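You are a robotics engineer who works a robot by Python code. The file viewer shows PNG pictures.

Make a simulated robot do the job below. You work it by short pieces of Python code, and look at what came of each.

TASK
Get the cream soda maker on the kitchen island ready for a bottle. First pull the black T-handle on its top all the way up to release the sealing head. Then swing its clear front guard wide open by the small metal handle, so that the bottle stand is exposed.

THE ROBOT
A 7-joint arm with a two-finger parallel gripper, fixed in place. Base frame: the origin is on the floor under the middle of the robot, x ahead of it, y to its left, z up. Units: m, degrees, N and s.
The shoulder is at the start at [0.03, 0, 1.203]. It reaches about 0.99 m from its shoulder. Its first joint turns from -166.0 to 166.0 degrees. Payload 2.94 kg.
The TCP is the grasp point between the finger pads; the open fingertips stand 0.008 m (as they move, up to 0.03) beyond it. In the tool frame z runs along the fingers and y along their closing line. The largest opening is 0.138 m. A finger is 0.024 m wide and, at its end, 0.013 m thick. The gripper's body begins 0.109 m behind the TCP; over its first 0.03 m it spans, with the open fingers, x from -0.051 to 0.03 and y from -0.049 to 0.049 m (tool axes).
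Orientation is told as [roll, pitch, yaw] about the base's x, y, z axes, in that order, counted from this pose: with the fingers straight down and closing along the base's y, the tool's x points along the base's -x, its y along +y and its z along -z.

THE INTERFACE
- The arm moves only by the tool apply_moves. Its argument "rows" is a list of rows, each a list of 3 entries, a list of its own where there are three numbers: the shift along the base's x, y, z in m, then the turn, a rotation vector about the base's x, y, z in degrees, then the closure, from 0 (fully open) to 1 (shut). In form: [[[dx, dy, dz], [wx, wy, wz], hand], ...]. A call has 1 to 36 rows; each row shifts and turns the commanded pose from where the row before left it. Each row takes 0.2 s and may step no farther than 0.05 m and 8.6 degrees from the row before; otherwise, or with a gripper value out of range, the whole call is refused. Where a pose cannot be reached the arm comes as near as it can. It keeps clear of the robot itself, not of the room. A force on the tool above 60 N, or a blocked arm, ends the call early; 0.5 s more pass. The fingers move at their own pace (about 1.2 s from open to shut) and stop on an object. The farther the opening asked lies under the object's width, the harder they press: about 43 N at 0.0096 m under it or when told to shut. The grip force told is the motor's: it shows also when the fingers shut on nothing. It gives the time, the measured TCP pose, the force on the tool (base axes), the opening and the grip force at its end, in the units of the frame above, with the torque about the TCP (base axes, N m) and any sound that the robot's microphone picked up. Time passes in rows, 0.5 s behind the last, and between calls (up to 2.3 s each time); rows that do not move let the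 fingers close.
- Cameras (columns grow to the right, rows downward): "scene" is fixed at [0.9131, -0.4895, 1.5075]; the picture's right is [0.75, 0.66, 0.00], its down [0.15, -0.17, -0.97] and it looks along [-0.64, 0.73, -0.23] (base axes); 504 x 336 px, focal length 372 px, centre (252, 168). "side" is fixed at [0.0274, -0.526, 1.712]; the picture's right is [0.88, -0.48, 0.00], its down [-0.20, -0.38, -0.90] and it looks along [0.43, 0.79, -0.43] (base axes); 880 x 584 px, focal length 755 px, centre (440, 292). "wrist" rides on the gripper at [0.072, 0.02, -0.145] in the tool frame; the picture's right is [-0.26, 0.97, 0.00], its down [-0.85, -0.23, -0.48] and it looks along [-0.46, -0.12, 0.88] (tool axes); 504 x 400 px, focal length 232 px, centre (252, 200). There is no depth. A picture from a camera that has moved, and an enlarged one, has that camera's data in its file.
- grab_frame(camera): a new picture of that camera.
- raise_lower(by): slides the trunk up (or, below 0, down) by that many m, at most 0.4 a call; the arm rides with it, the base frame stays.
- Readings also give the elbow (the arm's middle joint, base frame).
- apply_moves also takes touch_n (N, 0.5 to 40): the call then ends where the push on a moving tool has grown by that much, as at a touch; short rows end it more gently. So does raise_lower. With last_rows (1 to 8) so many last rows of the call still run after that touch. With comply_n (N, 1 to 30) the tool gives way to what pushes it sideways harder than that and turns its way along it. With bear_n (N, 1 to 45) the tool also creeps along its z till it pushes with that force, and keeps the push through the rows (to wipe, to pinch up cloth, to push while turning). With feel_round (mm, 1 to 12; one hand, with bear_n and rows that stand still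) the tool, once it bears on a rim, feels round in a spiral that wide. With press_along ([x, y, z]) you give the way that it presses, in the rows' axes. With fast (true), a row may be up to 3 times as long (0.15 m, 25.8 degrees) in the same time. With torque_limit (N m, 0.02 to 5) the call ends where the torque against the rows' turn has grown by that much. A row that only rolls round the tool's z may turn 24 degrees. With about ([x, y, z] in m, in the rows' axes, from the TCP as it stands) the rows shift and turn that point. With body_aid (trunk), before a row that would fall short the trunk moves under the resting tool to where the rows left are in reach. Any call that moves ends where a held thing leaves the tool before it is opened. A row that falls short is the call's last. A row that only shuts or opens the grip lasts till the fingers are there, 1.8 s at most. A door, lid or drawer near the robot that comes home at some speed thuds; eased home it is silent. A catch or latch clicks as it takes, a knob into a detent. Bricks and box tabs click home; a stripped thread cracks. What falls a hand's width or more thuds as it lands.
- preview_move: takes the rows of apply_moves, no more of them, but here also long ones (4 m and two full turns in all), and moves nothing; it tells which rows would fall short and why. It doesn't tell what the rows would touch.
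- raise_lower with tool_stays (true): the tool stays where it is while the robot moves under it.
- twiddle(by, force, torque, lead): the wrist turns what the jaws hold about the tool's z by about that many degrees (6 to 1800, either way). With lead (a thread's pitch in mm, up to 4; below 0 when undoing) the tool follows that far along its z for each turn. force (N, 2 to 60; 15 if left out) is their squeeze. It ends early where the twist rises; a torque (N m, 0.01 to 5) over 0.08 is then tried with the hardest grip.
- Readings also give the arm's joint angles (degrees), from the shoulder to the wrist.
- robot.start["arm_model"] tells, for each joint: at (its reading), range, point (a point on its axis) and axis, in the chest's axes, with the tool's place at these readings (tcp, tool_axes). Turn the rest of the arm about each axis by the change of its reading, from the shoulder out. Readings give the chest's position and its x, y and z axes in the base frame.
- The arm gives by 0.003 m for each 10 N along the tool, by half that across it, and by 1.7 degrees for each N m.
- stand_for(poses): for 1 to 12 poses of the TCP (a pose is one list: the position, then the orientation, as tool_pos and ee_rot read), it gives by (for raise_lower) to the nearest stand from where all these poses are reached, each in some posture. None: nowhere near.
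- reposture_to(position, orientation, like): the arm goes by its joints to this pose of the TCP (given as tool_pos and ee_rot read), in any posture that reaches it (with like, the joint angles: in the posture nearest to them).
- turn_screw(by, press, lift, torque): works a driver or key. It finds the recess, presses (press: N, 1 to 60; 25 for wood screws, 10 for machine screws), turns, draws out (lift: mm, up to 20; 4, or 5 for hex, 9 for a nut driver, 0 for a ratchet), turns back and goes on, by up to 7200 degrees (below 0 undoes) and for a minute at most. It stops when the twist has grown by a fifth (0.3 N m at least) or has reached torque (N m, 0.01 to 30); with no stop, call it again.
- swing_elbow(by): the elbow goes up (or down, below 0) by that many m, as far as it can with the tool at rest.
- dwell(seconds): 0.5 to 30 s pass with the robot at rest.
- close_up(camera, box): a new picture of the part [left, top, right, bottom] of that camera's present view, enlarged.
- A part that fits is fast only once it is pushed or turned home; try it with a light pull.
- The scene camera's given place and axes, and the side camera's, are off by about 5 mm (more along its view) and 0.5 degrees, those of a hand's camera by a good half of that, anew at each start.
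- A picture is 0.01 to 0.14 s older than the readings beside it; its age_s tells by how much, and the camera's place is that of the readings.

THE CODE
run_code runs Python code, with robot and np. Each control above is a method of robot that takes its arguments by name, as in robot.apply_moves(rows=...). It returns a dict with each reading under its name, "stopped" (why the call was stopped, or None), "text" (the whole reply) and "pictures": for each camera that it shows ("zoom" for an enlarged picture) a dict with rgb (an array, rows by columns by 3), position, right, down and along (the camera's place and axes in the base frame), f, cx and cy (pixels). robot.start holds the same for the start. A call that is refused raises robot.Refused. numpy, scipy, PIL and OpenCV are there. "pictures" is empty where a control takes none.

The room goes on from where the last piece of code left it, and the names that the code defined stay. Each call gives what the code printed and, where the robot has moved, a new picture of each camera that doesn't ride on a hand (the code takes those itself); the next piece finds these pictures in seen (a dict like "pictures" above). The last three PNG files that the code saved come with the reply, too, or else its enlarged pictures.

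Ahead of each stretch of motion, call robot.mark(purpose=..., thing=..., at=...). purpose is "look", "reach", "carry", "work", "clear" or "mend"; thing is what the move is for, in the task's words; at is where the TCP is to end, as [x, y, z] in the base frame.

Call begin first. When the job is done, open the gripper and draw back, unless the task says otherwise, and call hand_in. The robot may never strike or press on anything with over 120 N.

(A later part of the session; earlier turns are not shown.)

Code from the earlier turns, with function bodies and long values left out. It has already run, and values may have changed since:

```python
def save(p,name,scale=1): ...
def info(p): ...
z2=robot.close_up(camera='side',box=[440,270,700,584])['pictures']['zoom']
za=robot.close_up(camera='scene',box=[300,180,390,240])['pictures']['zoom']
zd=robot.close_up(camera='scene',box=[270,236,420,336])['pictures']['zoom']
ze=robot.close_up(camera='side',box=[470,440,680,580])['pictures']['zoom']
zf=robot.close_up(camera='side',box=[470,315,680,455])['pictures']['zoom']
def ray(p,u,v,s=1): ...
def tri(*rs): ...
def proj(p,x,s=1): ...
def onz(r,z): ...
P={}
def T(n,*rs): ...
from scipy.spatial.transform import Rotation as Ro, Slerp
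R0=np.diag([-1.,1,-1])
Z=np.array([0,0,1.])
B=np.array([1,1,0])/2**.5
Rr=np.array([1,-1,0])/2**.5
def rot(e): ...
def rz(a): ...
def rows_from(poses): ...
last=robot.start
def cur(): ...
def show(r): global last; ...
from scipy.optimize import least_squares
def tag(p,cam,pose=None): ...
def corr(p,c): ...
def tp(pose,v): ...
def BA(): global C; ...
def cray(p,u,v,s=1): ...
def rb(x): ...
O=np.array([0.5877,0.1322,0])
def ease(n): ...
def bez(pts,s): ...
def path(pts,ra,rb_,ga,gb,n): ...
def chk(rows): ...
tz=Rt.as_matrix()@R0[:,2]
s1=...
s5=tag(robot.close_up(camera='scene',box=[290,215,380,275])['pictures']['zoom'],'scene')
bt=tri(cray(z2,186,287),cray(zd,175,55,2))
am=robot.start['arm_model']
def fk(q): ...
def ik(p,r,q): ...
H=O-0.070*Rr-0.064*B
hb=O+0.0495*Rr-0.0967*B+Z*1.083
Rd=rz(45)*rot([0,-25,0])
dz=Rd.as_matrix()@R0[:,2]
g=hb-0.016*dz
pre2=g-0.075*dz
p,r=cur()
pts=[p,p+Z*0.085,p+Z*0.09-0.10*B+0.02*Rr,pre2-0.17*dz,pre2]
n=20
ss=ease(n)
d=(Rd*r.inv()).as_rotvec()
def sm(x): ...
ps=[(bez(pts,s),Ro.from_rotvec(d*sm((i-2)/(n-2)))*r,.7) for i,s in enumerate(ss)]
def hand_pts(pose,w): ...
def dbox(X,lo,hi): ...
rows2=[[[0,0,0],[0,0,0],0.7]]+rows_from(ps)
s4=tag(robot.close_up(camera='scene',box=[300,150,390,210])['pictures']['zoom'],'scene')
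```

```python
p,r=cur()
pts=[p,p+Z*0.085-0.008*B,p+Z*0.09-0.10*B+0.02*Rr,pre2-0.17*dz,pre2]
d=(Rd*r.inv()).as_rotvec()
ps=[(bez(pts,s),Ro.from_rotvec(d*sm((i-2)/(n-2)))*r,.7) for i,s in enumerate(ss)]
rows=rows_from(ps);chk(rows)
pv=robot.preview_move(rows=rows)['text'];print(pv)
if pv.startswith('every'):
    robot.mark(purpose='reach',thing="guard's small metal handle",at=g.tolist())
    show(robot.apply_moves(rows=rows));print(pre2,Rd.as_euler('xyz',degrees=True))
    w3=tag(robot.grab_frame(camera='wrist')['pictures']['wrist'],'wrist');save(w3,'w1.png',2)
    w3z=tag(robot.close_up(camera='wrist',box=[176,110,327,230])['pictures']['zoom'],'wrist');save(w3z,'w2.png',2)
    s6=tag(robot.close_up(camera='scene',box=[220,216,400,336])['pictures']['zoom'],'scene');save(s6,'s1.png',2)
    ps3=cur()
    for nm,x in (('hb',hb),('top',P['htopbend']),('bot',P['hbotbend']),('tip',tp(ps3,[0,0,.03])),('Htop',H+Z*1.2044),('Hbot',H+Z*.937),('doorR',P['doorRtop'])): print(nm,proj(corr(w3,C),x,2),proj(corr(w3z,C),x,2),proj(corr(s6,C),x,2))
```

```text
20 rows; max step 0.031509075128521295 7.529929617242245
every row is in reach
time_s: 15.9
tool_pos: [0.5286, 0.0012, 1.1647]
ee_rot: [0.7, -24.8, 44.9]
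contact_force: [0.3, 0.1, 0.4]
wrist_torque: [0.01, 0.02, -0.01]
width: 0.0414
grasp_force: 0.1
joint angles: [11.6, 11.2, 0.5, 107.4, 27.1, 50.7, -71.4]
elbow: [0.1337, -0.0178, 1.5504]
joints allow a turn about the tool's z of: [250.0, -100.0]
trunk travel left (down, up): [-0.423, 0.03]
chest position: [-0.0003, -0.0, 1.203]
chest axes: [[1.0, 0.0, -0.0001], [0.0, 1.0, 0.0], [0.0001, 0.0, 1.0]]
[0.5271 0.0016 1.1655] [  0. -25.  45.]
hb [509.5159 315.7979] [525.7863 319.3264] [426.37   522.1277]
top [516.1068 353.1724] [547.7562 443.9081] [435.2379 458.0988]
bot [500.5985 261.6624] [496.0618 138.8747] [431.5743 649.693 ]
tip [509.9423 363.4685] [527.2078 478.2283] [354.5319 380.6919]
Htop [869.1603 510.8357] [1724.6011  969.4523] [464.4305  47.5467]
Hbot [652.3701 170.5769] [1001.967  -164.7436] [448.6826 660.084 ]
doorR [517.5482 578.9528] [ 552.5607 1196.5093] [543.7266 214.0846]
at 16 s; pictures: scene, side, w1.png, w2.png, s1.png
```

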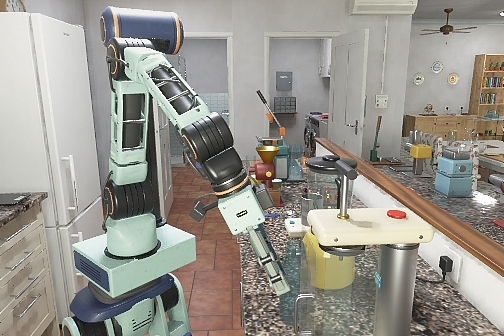

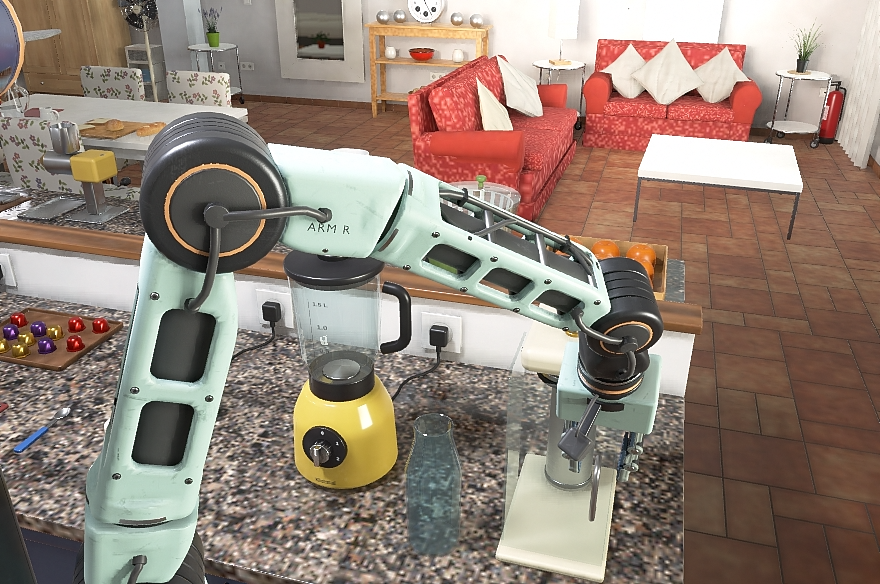

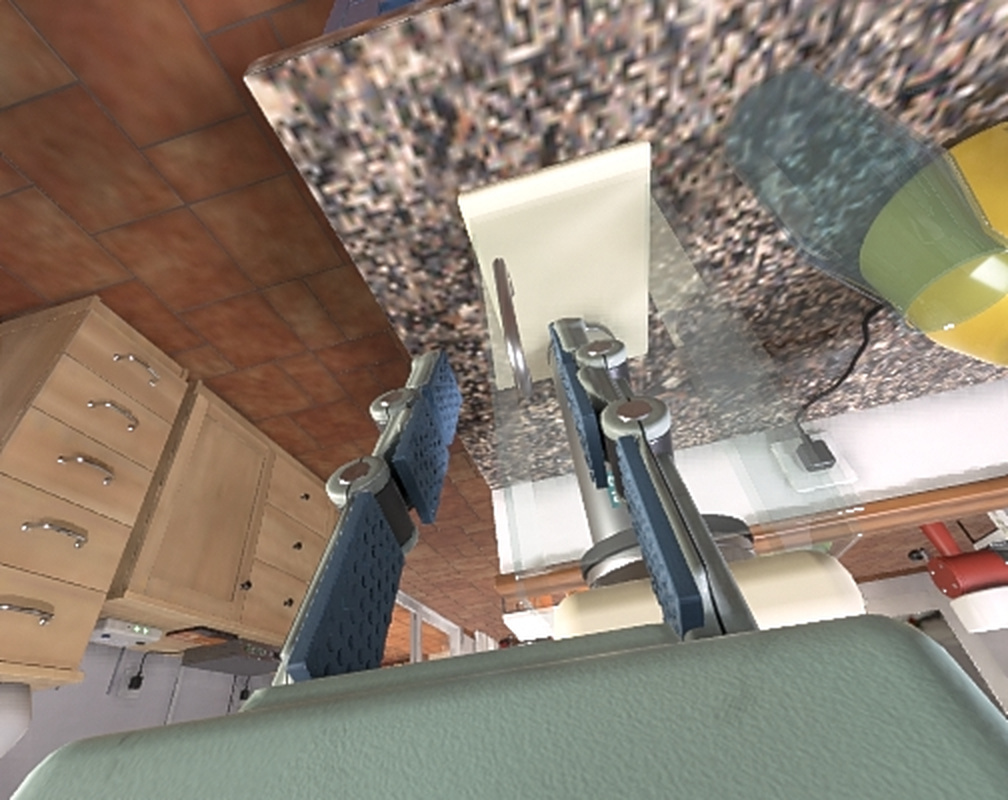

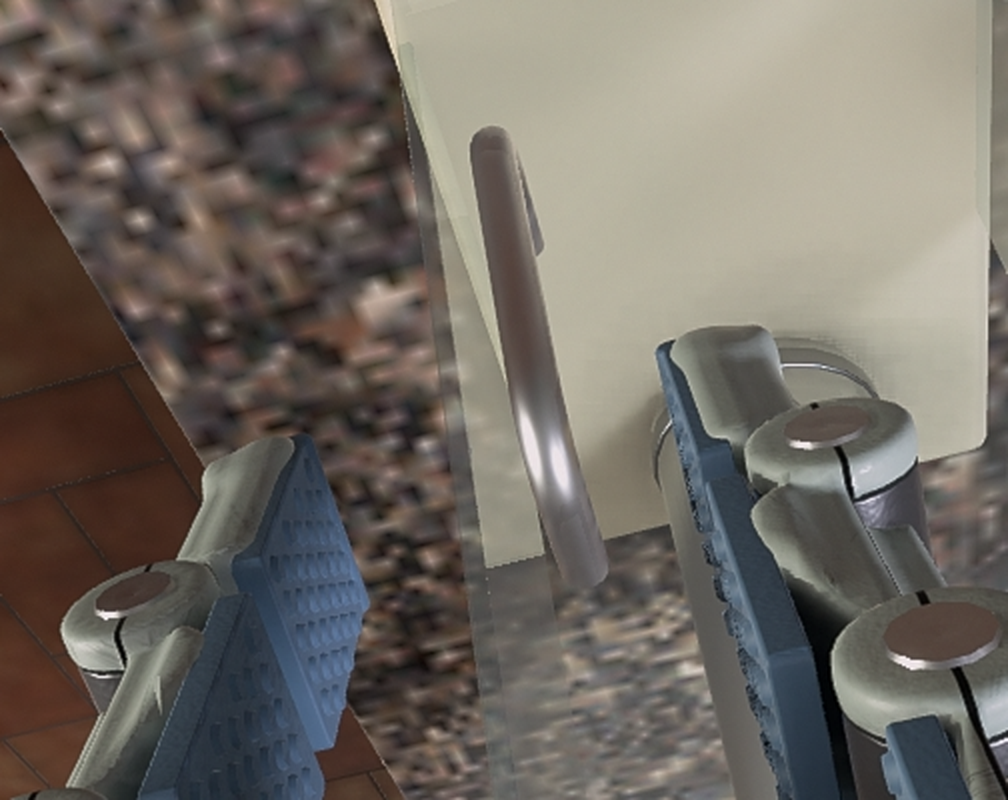

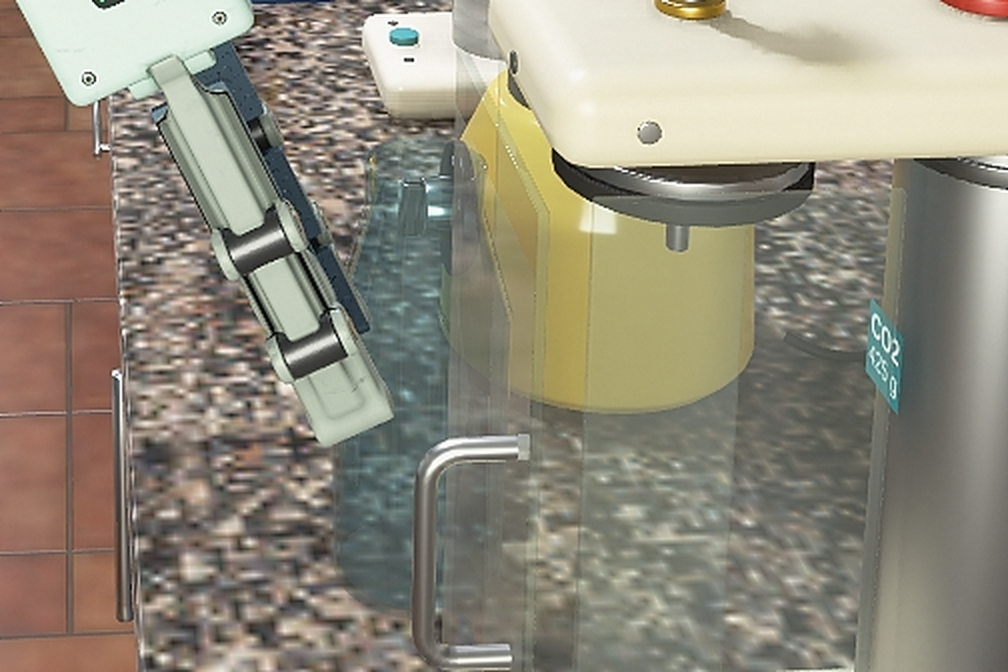

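```python
p,r=cur()
pa=(p+pre2)/2
rows=rows_from(path([pa,g],Rd,Rd,0.7,0.78,7))+[[[0,0,0],[0,0,0],0.985]];chk(rows)
robot.mark(purpose='reach',thing="guard's small metal handle",at=g.tolist())
show(robot.apply_moves(rows=rows));print(g)
w4z=tag(robot.close_up(camera='wrist',box=[176,110,327,230])['pictures']['zoom'],'wrist');save(w4z,'w2.png',2)
w4=tag(robot.close_up(camera='wrist',box=[280,60,504,330])['pictures']['zoom'],'wrist');save(w4,'w1.png',2)
s7=tag(robot.close_up(camera='scene',box=[220,216,400,336])['pictures']['zoom'],'scene');save(s7,'s1.png',2)
```

```text
8 rows; max step 0.0158549779438831 0.0
time_s: 18.3
tool_pos: [0.5484, 0.0238, 1.0964]
ee_rot: [0.7, -24.8, 44.9]
contact_force: [-1.0, 1.2, 0.9]
wrist_torque: [-0.07, -0.1, 0.01]
width: 0.0078
grasp_force: 39.9
joint angles: [10.0, 18.6, 2.8, 109.6, 29.9, 40.7, -73.4]
elbow: [0.1732, -0.0254, 1.532]
joints allow a turn about the tool's z of: [260.0, -170.0]
trunk travel left (down, up): [-0.423, 0.03]
chest position: [-0.0004, 0.0002, 1.203]
chest axes: [[1.0, 0.0, 0.0002], [0.0, 1.0, -0.0002], [-0.0002, 0.0002, 1.0]]
[0.5495 0.024  1.0975]
at 18 s; pictures: scene, side, w2.png, w1.png, s1.png
```

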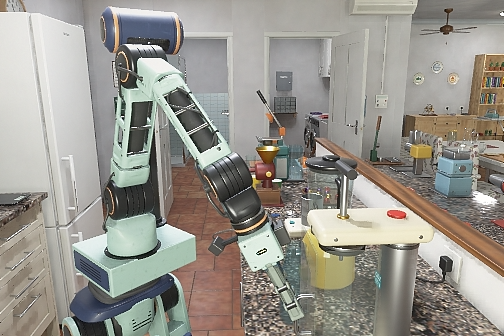

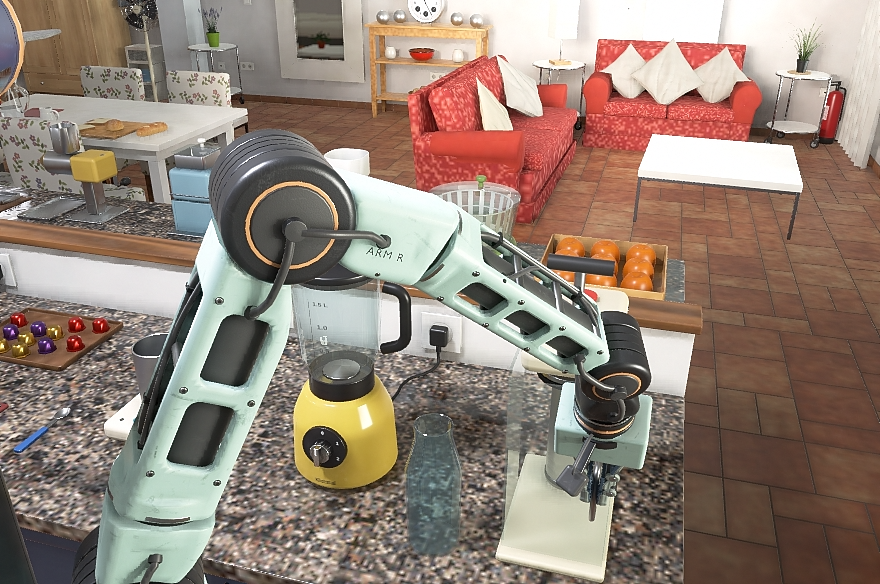

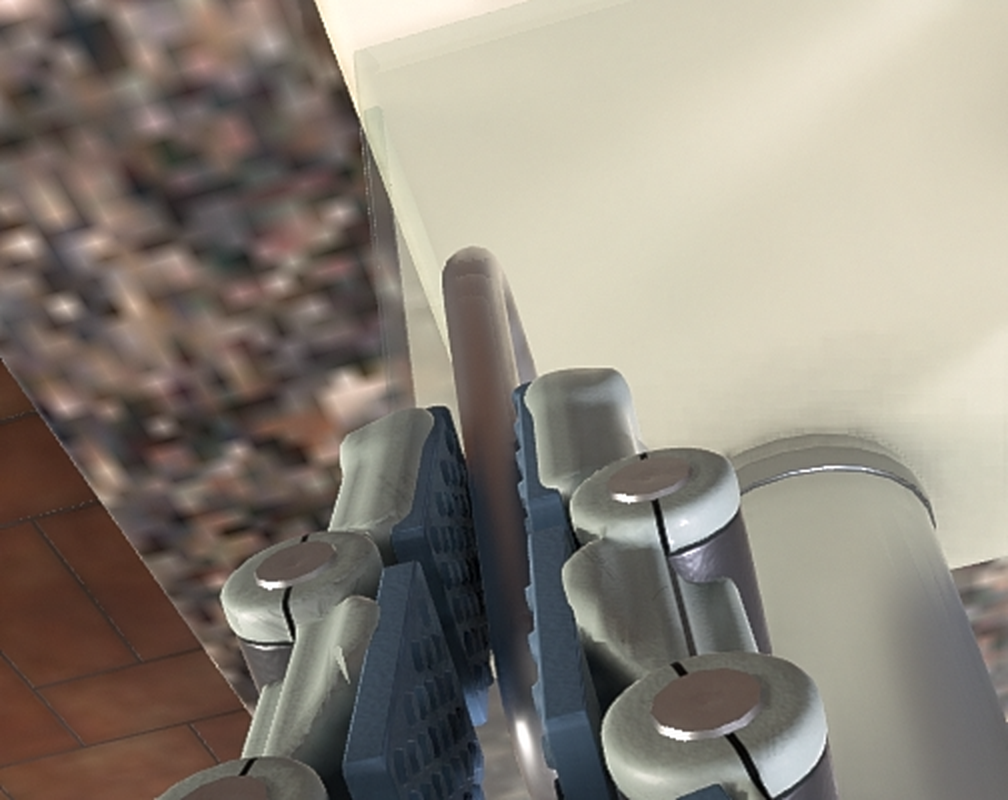

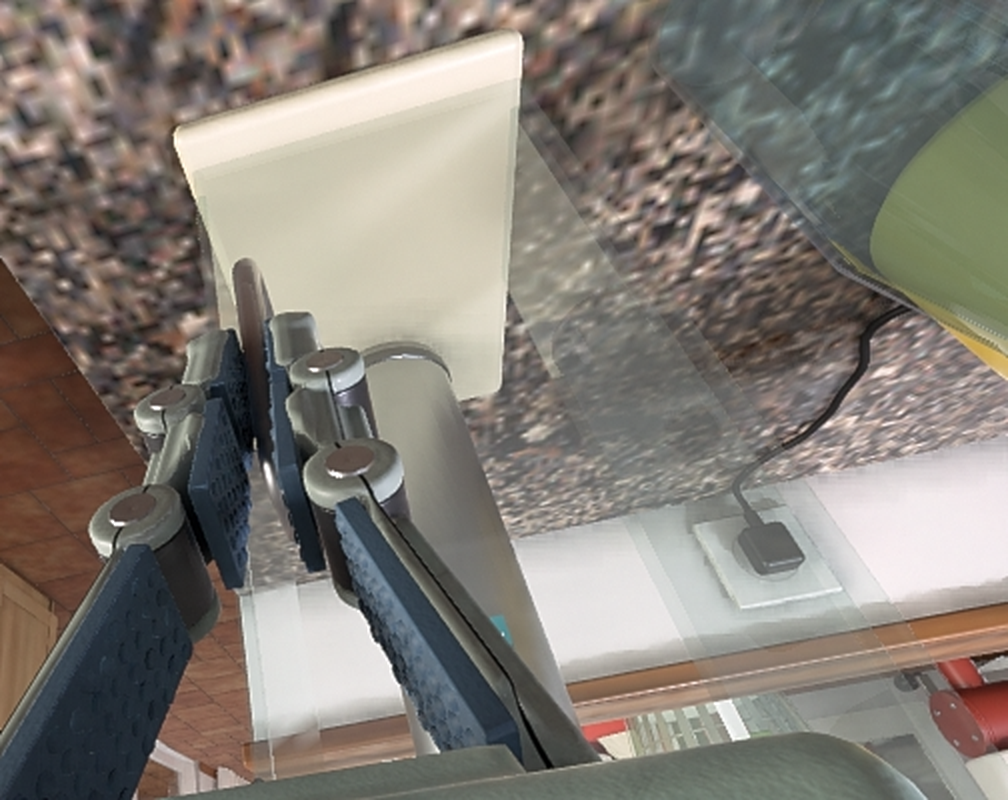

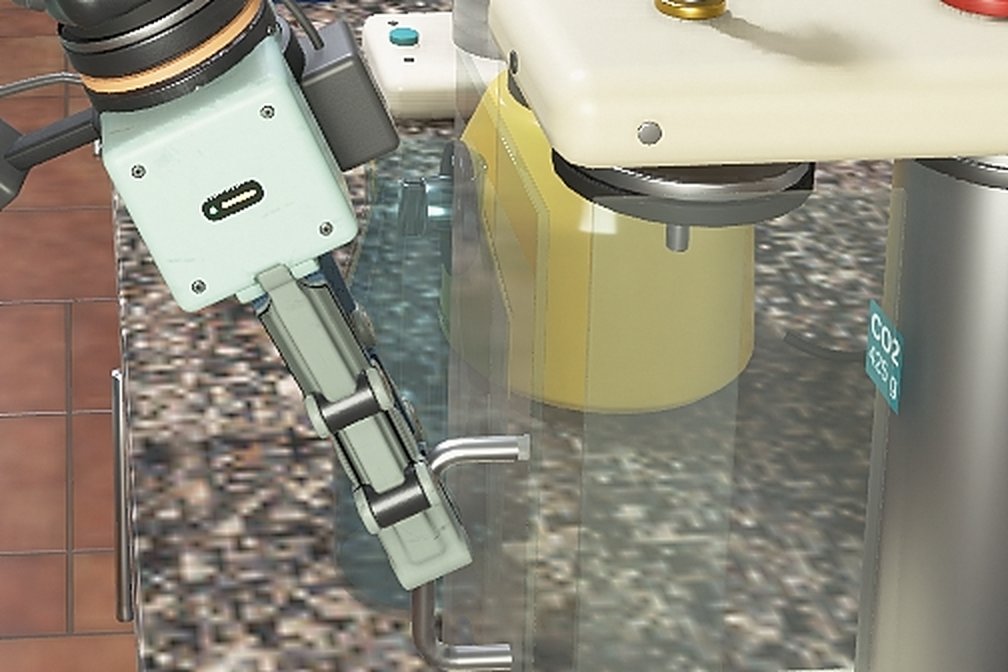

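```python
pg2,rg2=cur()
def arc(ths,Hc,pstart,rstart,gr=0.985): return [(Hc+rz(-t).apply(pstart-Hc),rz(-t)*rstart,gr) for t in ths]
print(robot.preview_move(rows=rows_from(arc(np.arange(0,131,5),H,pg2,rg2)))['text'])
ths=np.r_[0,1,np.arange(2.5,41,2.0)]
ps=arc(ths,H,pg2,rg2);rows=rows_from(ps);chk(rows)
robot.mark(purpose='work',thing="clear front guard",at=ps[-1][0].tolist())
show(robot.apply_moves(rows=rows,touch_n=10));print(ths[-1],ps[-1][0])
w5=tag(robot.grab_frame(camera='wrist')['pictures']['wrist'],'wrist');save(w5,'w1.png',2)
s8=tag(robot.close_up(camera='scene',box=[220,216,400,336])['pictures']['zoom'],'scene');save(s8,'s1.png',2)
```

```text
every row is in reach
21 rows; max step 0.004382371614663027 2.0000000000000093
time_s: 23.0
tool_pos: [0.4629, 0.0144, 1.0984]
ee_rot: [0.3, -25.0, 4.4]
contact_force: [-0.6, -0.8, 0.3]
wrist_torque: [-0.22, -0.16, -0.06]
width: 0.0078
grasp_force: 42.5
joint angles: [-4.7, 1.3, -4.1, 132.7, 5.6, 21.0, -8.6]
elbow: [0.0737, 0.0044, 1.5615]
joints allow a turn about the tool's z of: [180.0, -160.0]
trunk travel left (down, up): [-0.423, 0.03]
chest position: [0.0, -0.0001, 1.203]
chest axes: [[1.0, 0.0, -0.0003], [0.0, 1.0, 0.0002], [0.0003, -0.0002, 1.0]]
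40.5 [0.462  0.0148 1.0964]
at 23 s; pictures: scene, side, w1.png, s1.png
```

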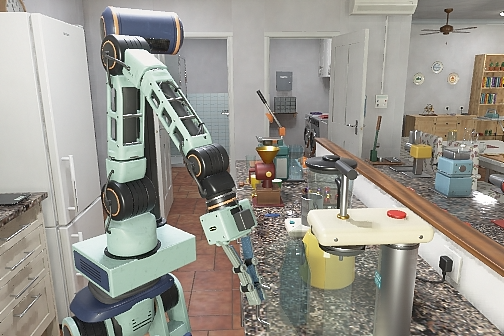

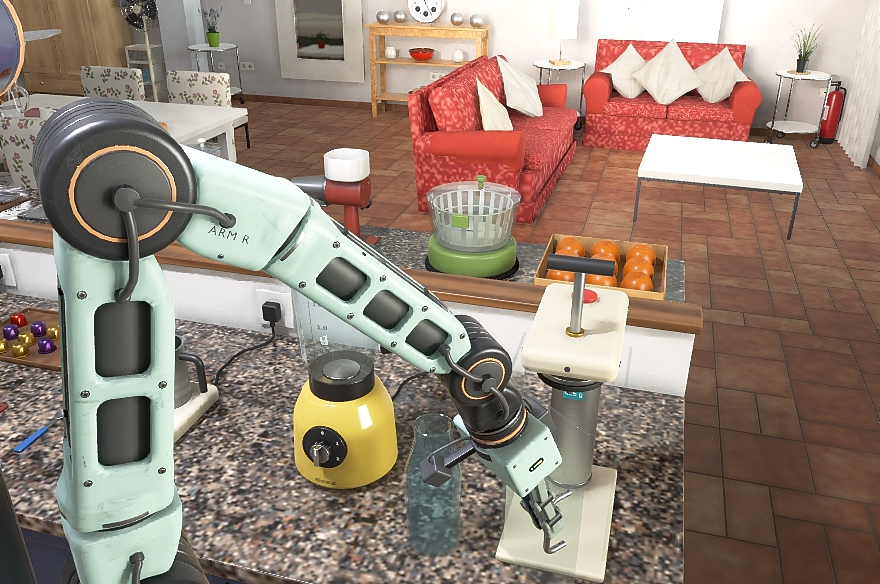

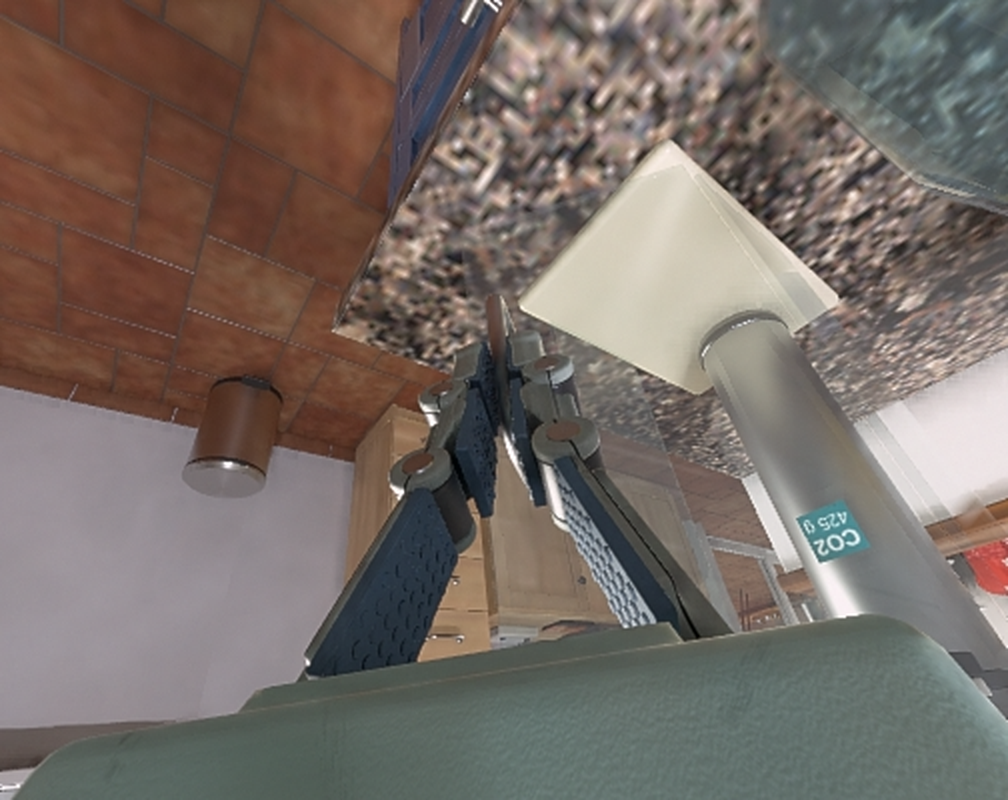

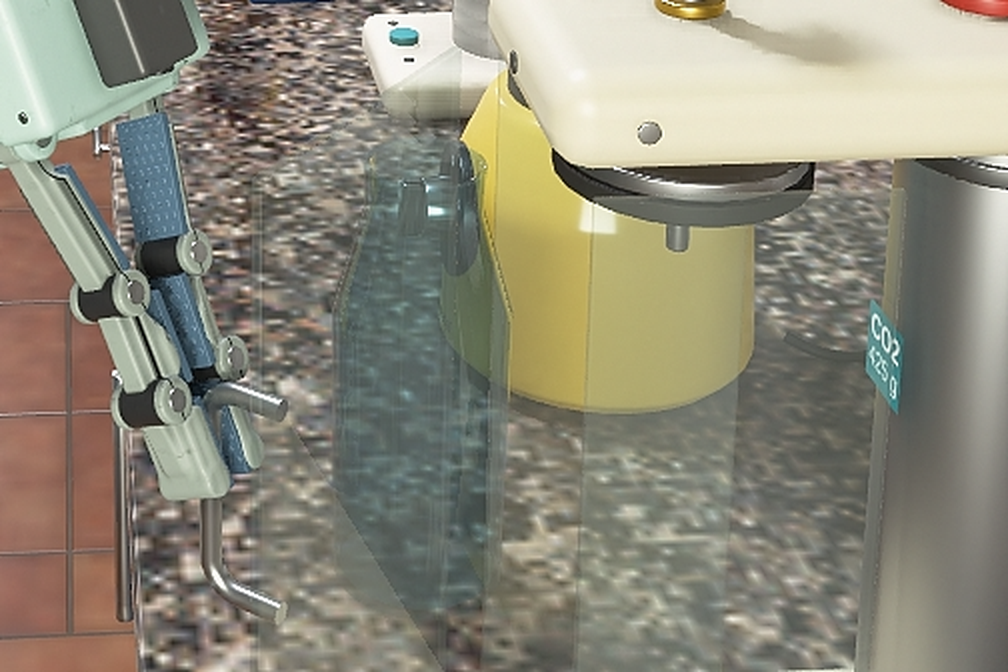

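```python
S0=tag(dict(robot.start['pictures']['scene']),'scene');D0=tag(dict(robot.start['pictures']['side']),'side')
bl,e=tri(cray(s1,411,182,2),cray(D0,334,250));print('blender knob',bl,e,rb(bl))
print('lid radius',np.linalg.norm((onz(cray(D0,385,264),bl[2]-.012)-bl)[:2]))
bh,e=tri(cray(za,455,100,2),cray(D0,405,322));print('blender handle',bh,e,rb(bh))
bo=bt[0]
for th in (80,90,100,110,120,130):
    pp,rr,_=arc([th],H,pg2,rg2)[0]
    cam=tp((pp,rr),[.072,.02,-.145]);X=hand_pts((pp,rr),.04)
    dr=np.linalg.norm(X[:,:2]-rb(bo)[:2],axis=1)
    db=np.hypot(np.maximum(0,dr-.042),np.maximum(0,X[:,2]-1.115)).min()
    print(th,'cam',rb(cam),'cam to blender axis',round(np.linalg.norm((cam-bl)[:2]),3),'hand to bottle',round(db,3))
```

```text
blender knob [0.3835 0.4358 1.2895] [0.0007, 0.0007] [-0.3591  0.0702  1.2895]
lid radius 0.07789747151234722
blender handle [0.455  0.3519 1.2117] [0.0165, 0.0165] [-0.2492  0.0616  1.2117]
80 cam [-0.2167 -0.1918  1.198 ] cam to blender axis 0.298 hand to bottle 0.067
90 cam [-0.2367 -0.1644  1.198 ] cam to blender axis 0.265 hand to bottle 0.051
100 cam [-0.2516 -0.1339  1.198 ] cam to blender axis 0.231 hand to bottle 0.035
110 cam [-0.261  -0.1013  1.198 ] cam to blender axis 0.198 hand to bottle 0.018
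120 cam [-0.2646 -0.0676  1.198 ] cam to blender axis 0.167 hand to bottle 0.003
130 cam [-0.2622 -0.0338  1.198 ] cam to blender axis 0.142 hand to bottle 0.0
at 23 s; pictures: none, as the robot has not moved
```

```python
ths=np.r_[np.linspace(40.5,87,19),np.linspace(87,110,18)[1:]]
ps=arc(ths,H,pg2,rg2);rows=rows_from(ps);chk(rows)
robot.mark(purpose='work',thing="clear front guard",at=ps[-1][0].tolist())
show(robot.apply_moves(rows=rows,touch_n=6));print(ps[-1][0])
p,r=cur();a0=np.arctan2(*(pg2-H)[1::-1]);a1=np.arctan2(*(p-H)[1::-1]);print('angle',np.degrees(a0-a1)%360,'radius',np.linalg.norm((pg2-H)[:2]),np.linalg.norm((p-H)[:2]))
w6=tag(robot.grab_frame(camera='wrist')['pictures']['wrist'],'wrist');save(w6,'w1.png',2)
s9=tag(robot.close_up(camera='scene',box=[170,176,410,336])['pictures']['zoom'],'scene');save(s9,'s1.png',2)
d9=tag(robot.close_up(camera='side',box=[280,330,660,584])['pictures']['zoom'],'side');save(d9,'d1.png',1.3)
```

```text
35 rows; max step 0.005660371245152182 2.5833333333333472
time_s: 27.1
tool_pos: [0.3939, 0.0537, 1.0975]
ee_rot: [0.3, -25.2, -32.6]
contact_force: [-1.3, 0.0, 0.2]
wrist_torque: [0.01, 0.09, -0.02]
width: 0.0078
grasp_force: 42.5
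joint angles: [-10.6, -2.9, 12.6, 137.4, -35.3, 35.9, 83.2]
elbow: [0.0413, 0.0126, 1.5652]
joints allow a turn about the tool's z of: [90.0, -250.0]
trunk travel left (down, up): [-0.423, 0.03]
chest position: [-0.0003, 0.0001, 1.203]
chest axes: [[1.0, 0.0, 0.0001], [0.0, 1.0, -0.0001], [-0.0001, 0.0001, 1.0]]
stopped in row 16: the force on the tool changed by as much as was asked; the commanded pose now lies on the row's line, as far along as the tool got
[0.3681 0.1229 1.0964]
angle 76.33557356113167 radius 0.12555207301672985 0.129061186047155
at 27 s; pictures: scene, side, w1.png, s1.png, d1.png
```

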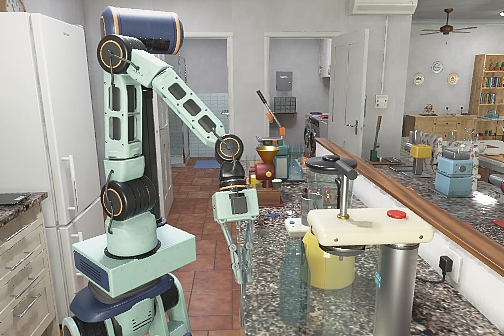

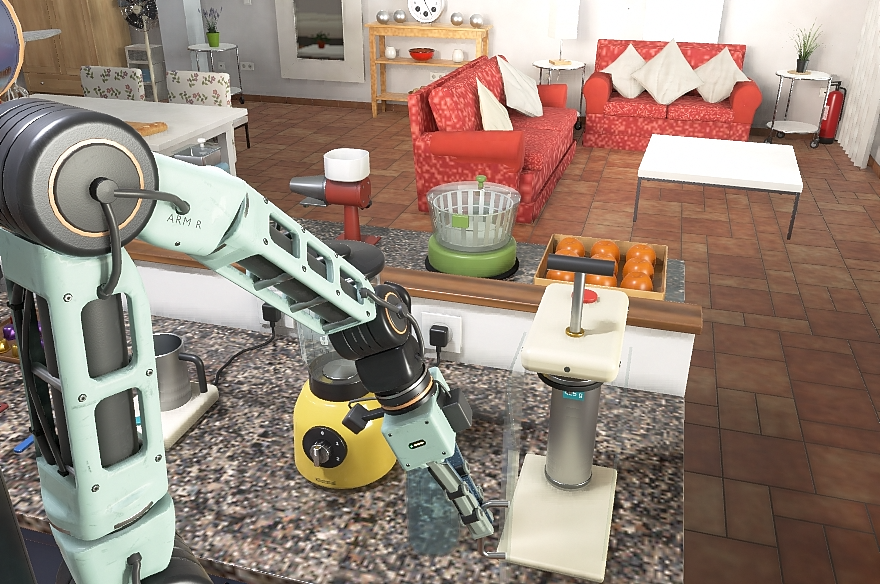

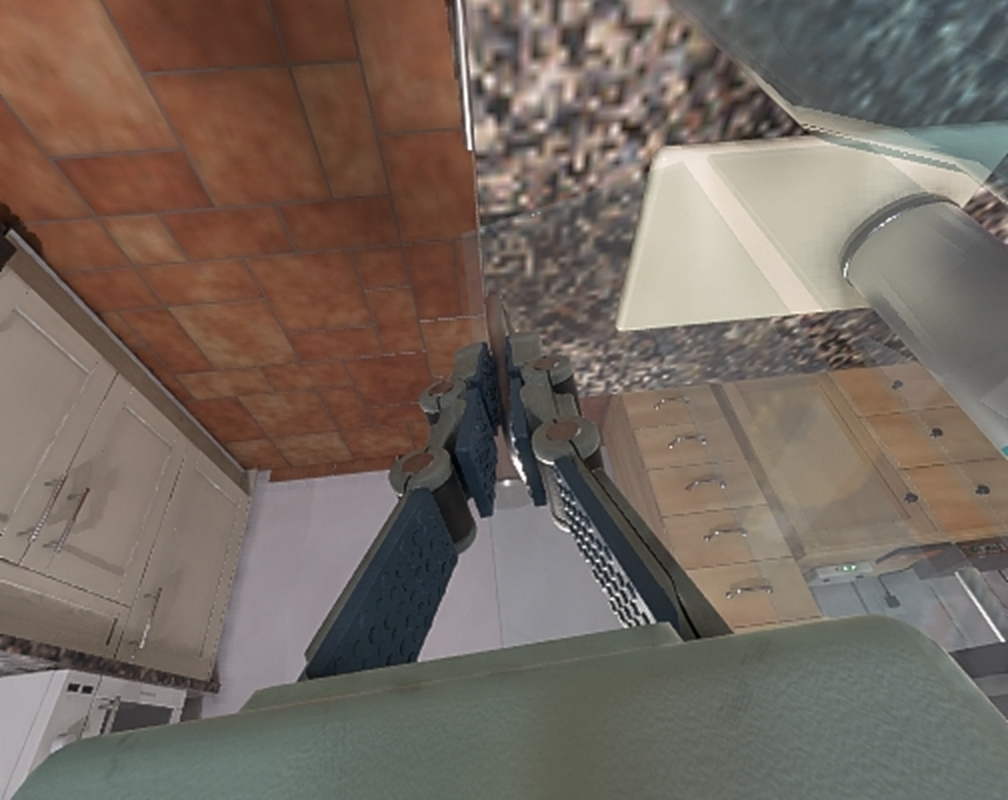

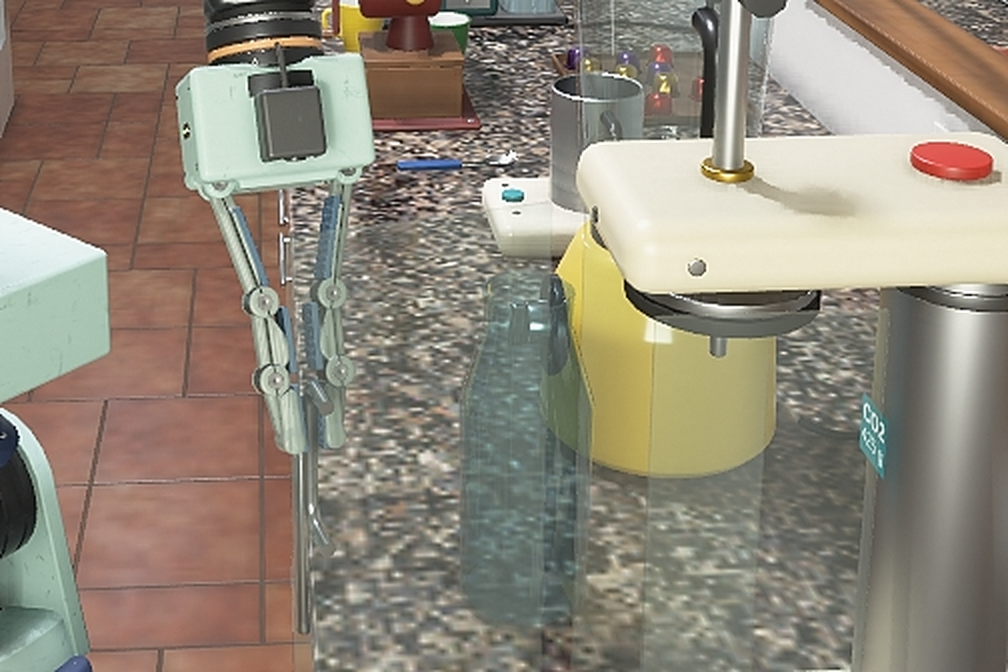

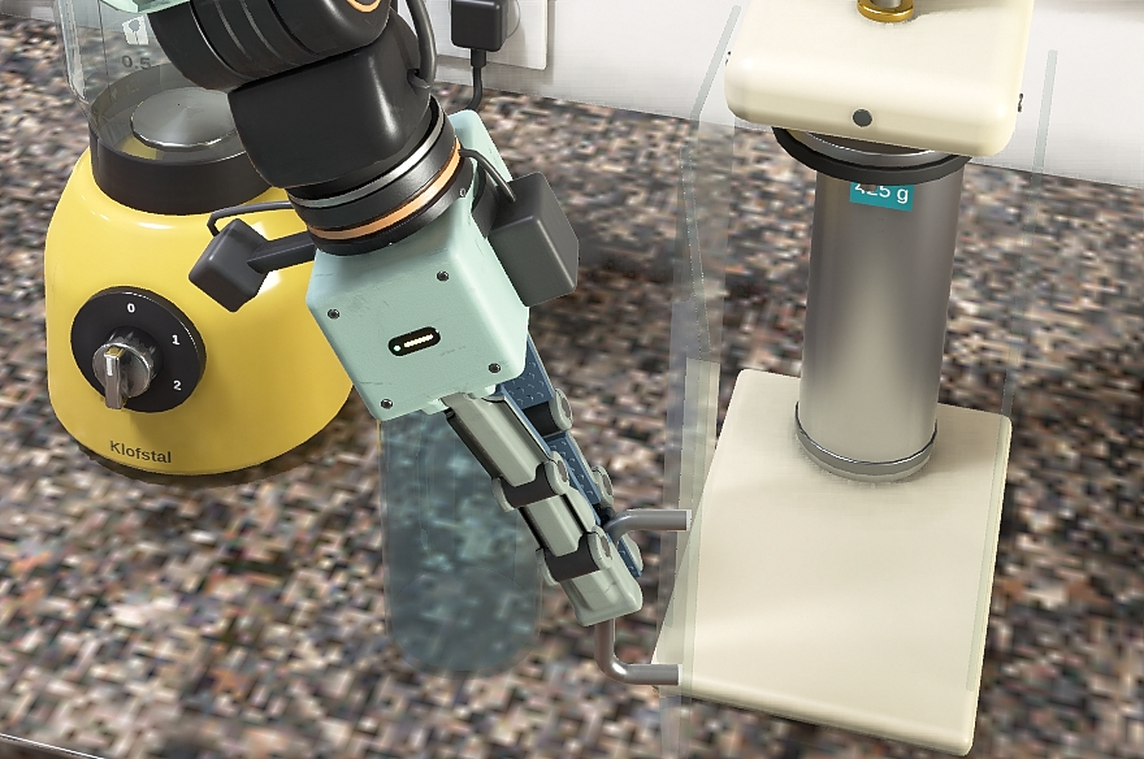

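```python
D1=tag(dict(seen['side']),'side')
ra,e=tri(cray(zd,294,403,2),cray(ze,810,110,1.5),cray(w3z,585,566,2));print('root0',rb(ra),e)
rc,e=tri(cray(s9,325,405,2),cray(d9,689,520,1.3));print('root76',rb(rc),e)
rc2,e=tri(cray(s9,322,546,2),cray(d9,680,675,1.3));print('root76 low',rb(rc2),e)
rm=onz(cray(s8,279,407,2),ra[2]);print('root40',rb(rm))
bc,e=tri(cray(s9,305,470,2),cray(d9,604,635,1.3));print('bar76',rb(bc),e)
for nm,q in (('w4',cray(w4,519,78,2)),('w5',cray(w5,686,162,2)),('w6',cray(w6,686,161,2)),('ze',cray(ze,196,657,1.5))): print(nm,rb(onz(q,0.935)))
for nm,q in (('w4 R',cray(w4,191,168,2)),('w4z R',cray(w4z,355,50,2)),('ze R',cray(ze,826,790,1.5))): print(nm,rb(onz(q,0.935)))
w6z=tag(robot.close_up(camera='wrist',box=[305,55,389,122])['pictures']['zoom'],'wrist');save(w6z,'w2.png',2)
d9z=tag(robot.close_up(camera='side',box=[440,345,590,445])['pictures']['zoom'],'side');save(d9z,'d1.png',1.3)
tcps=[pg2,np.array([0.4629,0.0144,1.0984]),cur()[0]]
for hr,hb_ in ((-.07,-.064),(-.072,-.064),(-.074,-.064),(-.072,-.066),(-.075,-.062),(-.07,-.069)):
    Hc=O+hr*Rr+hb_*B
    print(hr,hb_,[round(np.linalg.norm((x-Hc)[:2]),4) for x in tcps],[round(np.linalg.norm((x-Hc)[:2]),4) for x in (ra,rm,rc)])
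```

```text
root0 [ 0.0496 -0.0646  1.1086] [0.0011, 0.0006, 0.0009]
root76 [-0.0421 -0.1846  1.112 ] [0.0002, 0.0002]
root76 low [-0.0419 -0.1867  1.0334] [0.0004, 0.0004]
root40 [ 0.0174 -0.1434  1.1086]
bar76 [-0.0722 -0.1952  1.0568] [0.0015, 0.0015]
w4 [-0.0679 -0.0655  0.935 ]
w5 [-0.0738 -0.0686  0.935 ]
w6 [-0.0752 -0.0684  0.935 ]
ze [-0.0695 -0.0705  0.935 ]
w4 R [ 0.0689 -0.0679  0.935 ]
w4z R [ 0.0682 -0.0665  0.935 ]
ze R [ 0.0691 -0.0707  0.935 ]
-0.07 -0.064 [np.float64(0.1256), np.float64(0.1257), np.float64(0.1291)] [np.float64(0.1196), np.float64(0.118), np.float64(0.1238)]
-0.072 -0.064 [np.float64(0.1274), np.float64(0.1267), np.float64(0.1289)] [np.float64(0.1216), np.float64(0.1195), np.float64(0.1243)]
-0.074 -0.064 [np.float64(0.1293), np.float64(0.1278), np.float64(0.1288)] [np.float64(0.1236), np.float64(0.121), np.float64(0.1248)]
-0.072 -0.066 [np.float64(0.1268), np.float64(0.125), np.float64(0.1269)] [np.float64(0.1216), np.float64(0.1182), np.float64(0.1223)]
-0.075 -0.062 [np.float64(0.1309), np.float64(0.13), np.float64(0.1307)] [np.float64(0.1246), np.float64(0.1231), np.float64(0.127)]
-0.07 -0.069 [np.float64(0.124), np.float64(0.1214), np.float64(0.1241)] [np.float64(0.1197), np.float64(0.1147), np.float64(0.1189)]
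at 27 s; pictures: w2.png, d1.png
```

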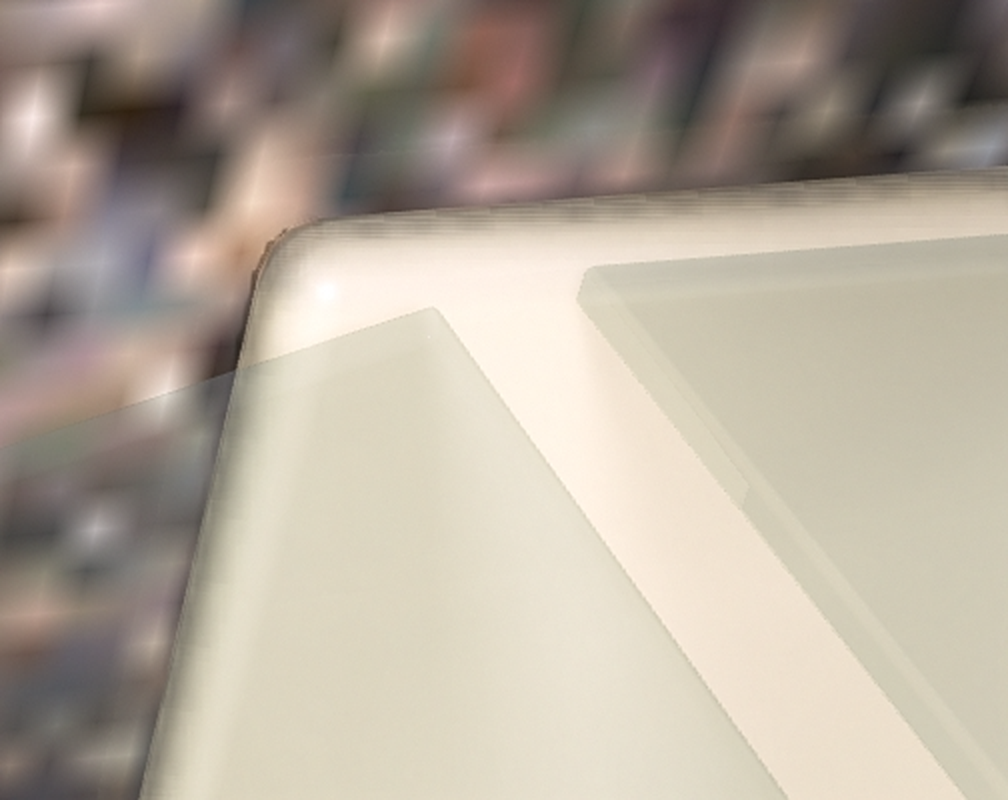

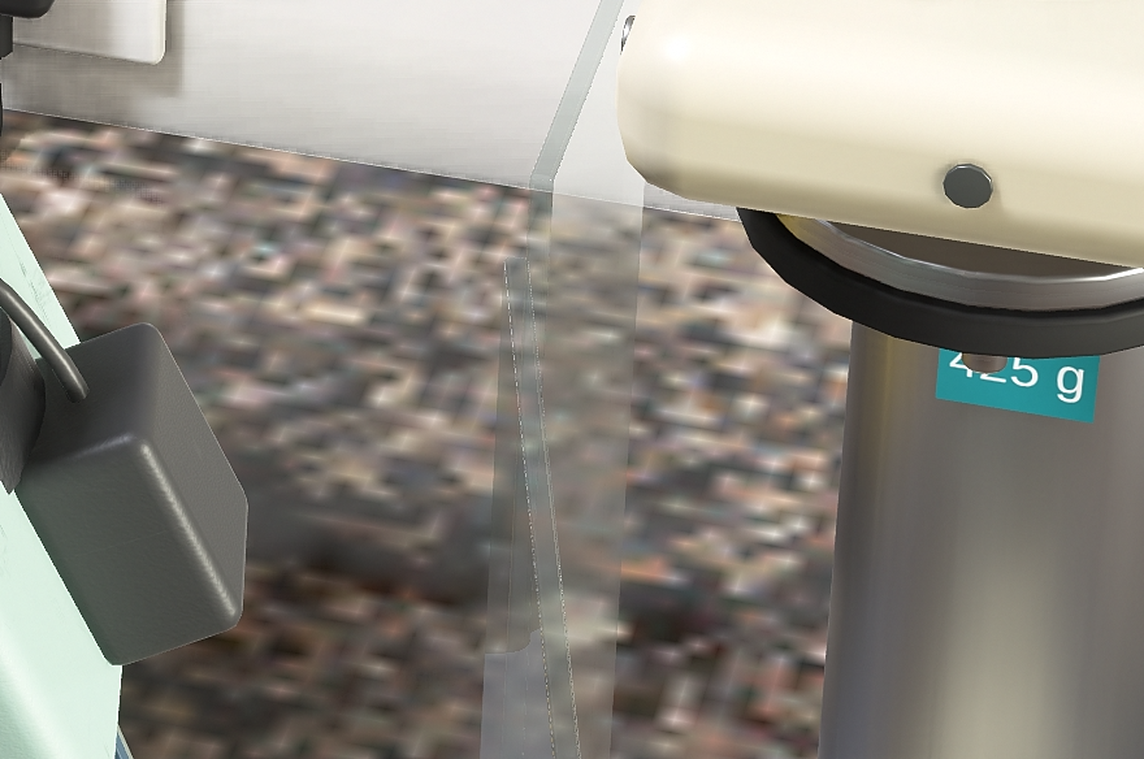

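```python
H2=O-0.074*Rr-0.063*B
def ang(p): return np.degrees(np.arctan2(*(pg2-H2)[1::-1])-np.arctan2(*(p-H2)[1::-1]))%360
p,r=cur();a=ang(p);print(a)
ps=arc(np.linspace(0,110-a,25),H2,p,r);rows=rows_from(ps);chk(rows)
robot.mark(purpose='work',thing="clear front guard",at=ps[-1][0].tolist())
show(robot.apply_moves(rows=rows,touch_n=6));print(ps[-1][0])
p1,r1=cur();print('angle',ang(p1),'radius',np.linalg.norm((p-H2)[:2]),np.linalg.norm((p1-H2)[:2]))
w7=tag(robot.grab_frame(camera='wrist')['pictures']['wrist'],'wrist');save(w7,'w1.png',2)
s10=tag(robot.close_up(camera='scene',box=[170,176,410,336])['pictures']['zoom'],'scene');save(s10,'s1.png',2)
d10=tag(robot.close_up(camera='side',box=[280,330,660,584])['pictures']['zoom'],'side');save(d10,'d1.png',1.3)
```

```text
74.68772023096108
24 rows; max step 0.0033322188530087683 1.471344990376634
time_s: 32.3
tool_pos: [0.3624, 0.1257, 1.0969]
ee_rot: [0.0, -25.3, -67.7]
contact_force: [1.4, -1.4, -0.3]
wrist_torque: [-0.04, 0.0, -0.17]
width: 0.0078
grasp_force: 43.0
joint angles: [-20.2, 9.4, 20.3, 123.4, -31.7, 60.4, 127.2]
elbow: [0.1078, 0.0413, 1.5523]
joints allow a turn about the tool's z of: [40.0, -330.0]
trunk travel left (down, up): [-0.423, 0.03]
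chest position: [-0.0002, -0.0002, 1.203]
chest axes: [[1.0, 0.0, -0.0001], [0.0, 1.0, 0.0002], [0.0001, -0.0002, 1.0]]
[0.3619 0.1256 1.0975]
angle 110.01735102503935 radius 0.12976380389756648 0.12921764210875195
at 32 s; pictures: scene, side, w1.png, s1.png, d1.png
```

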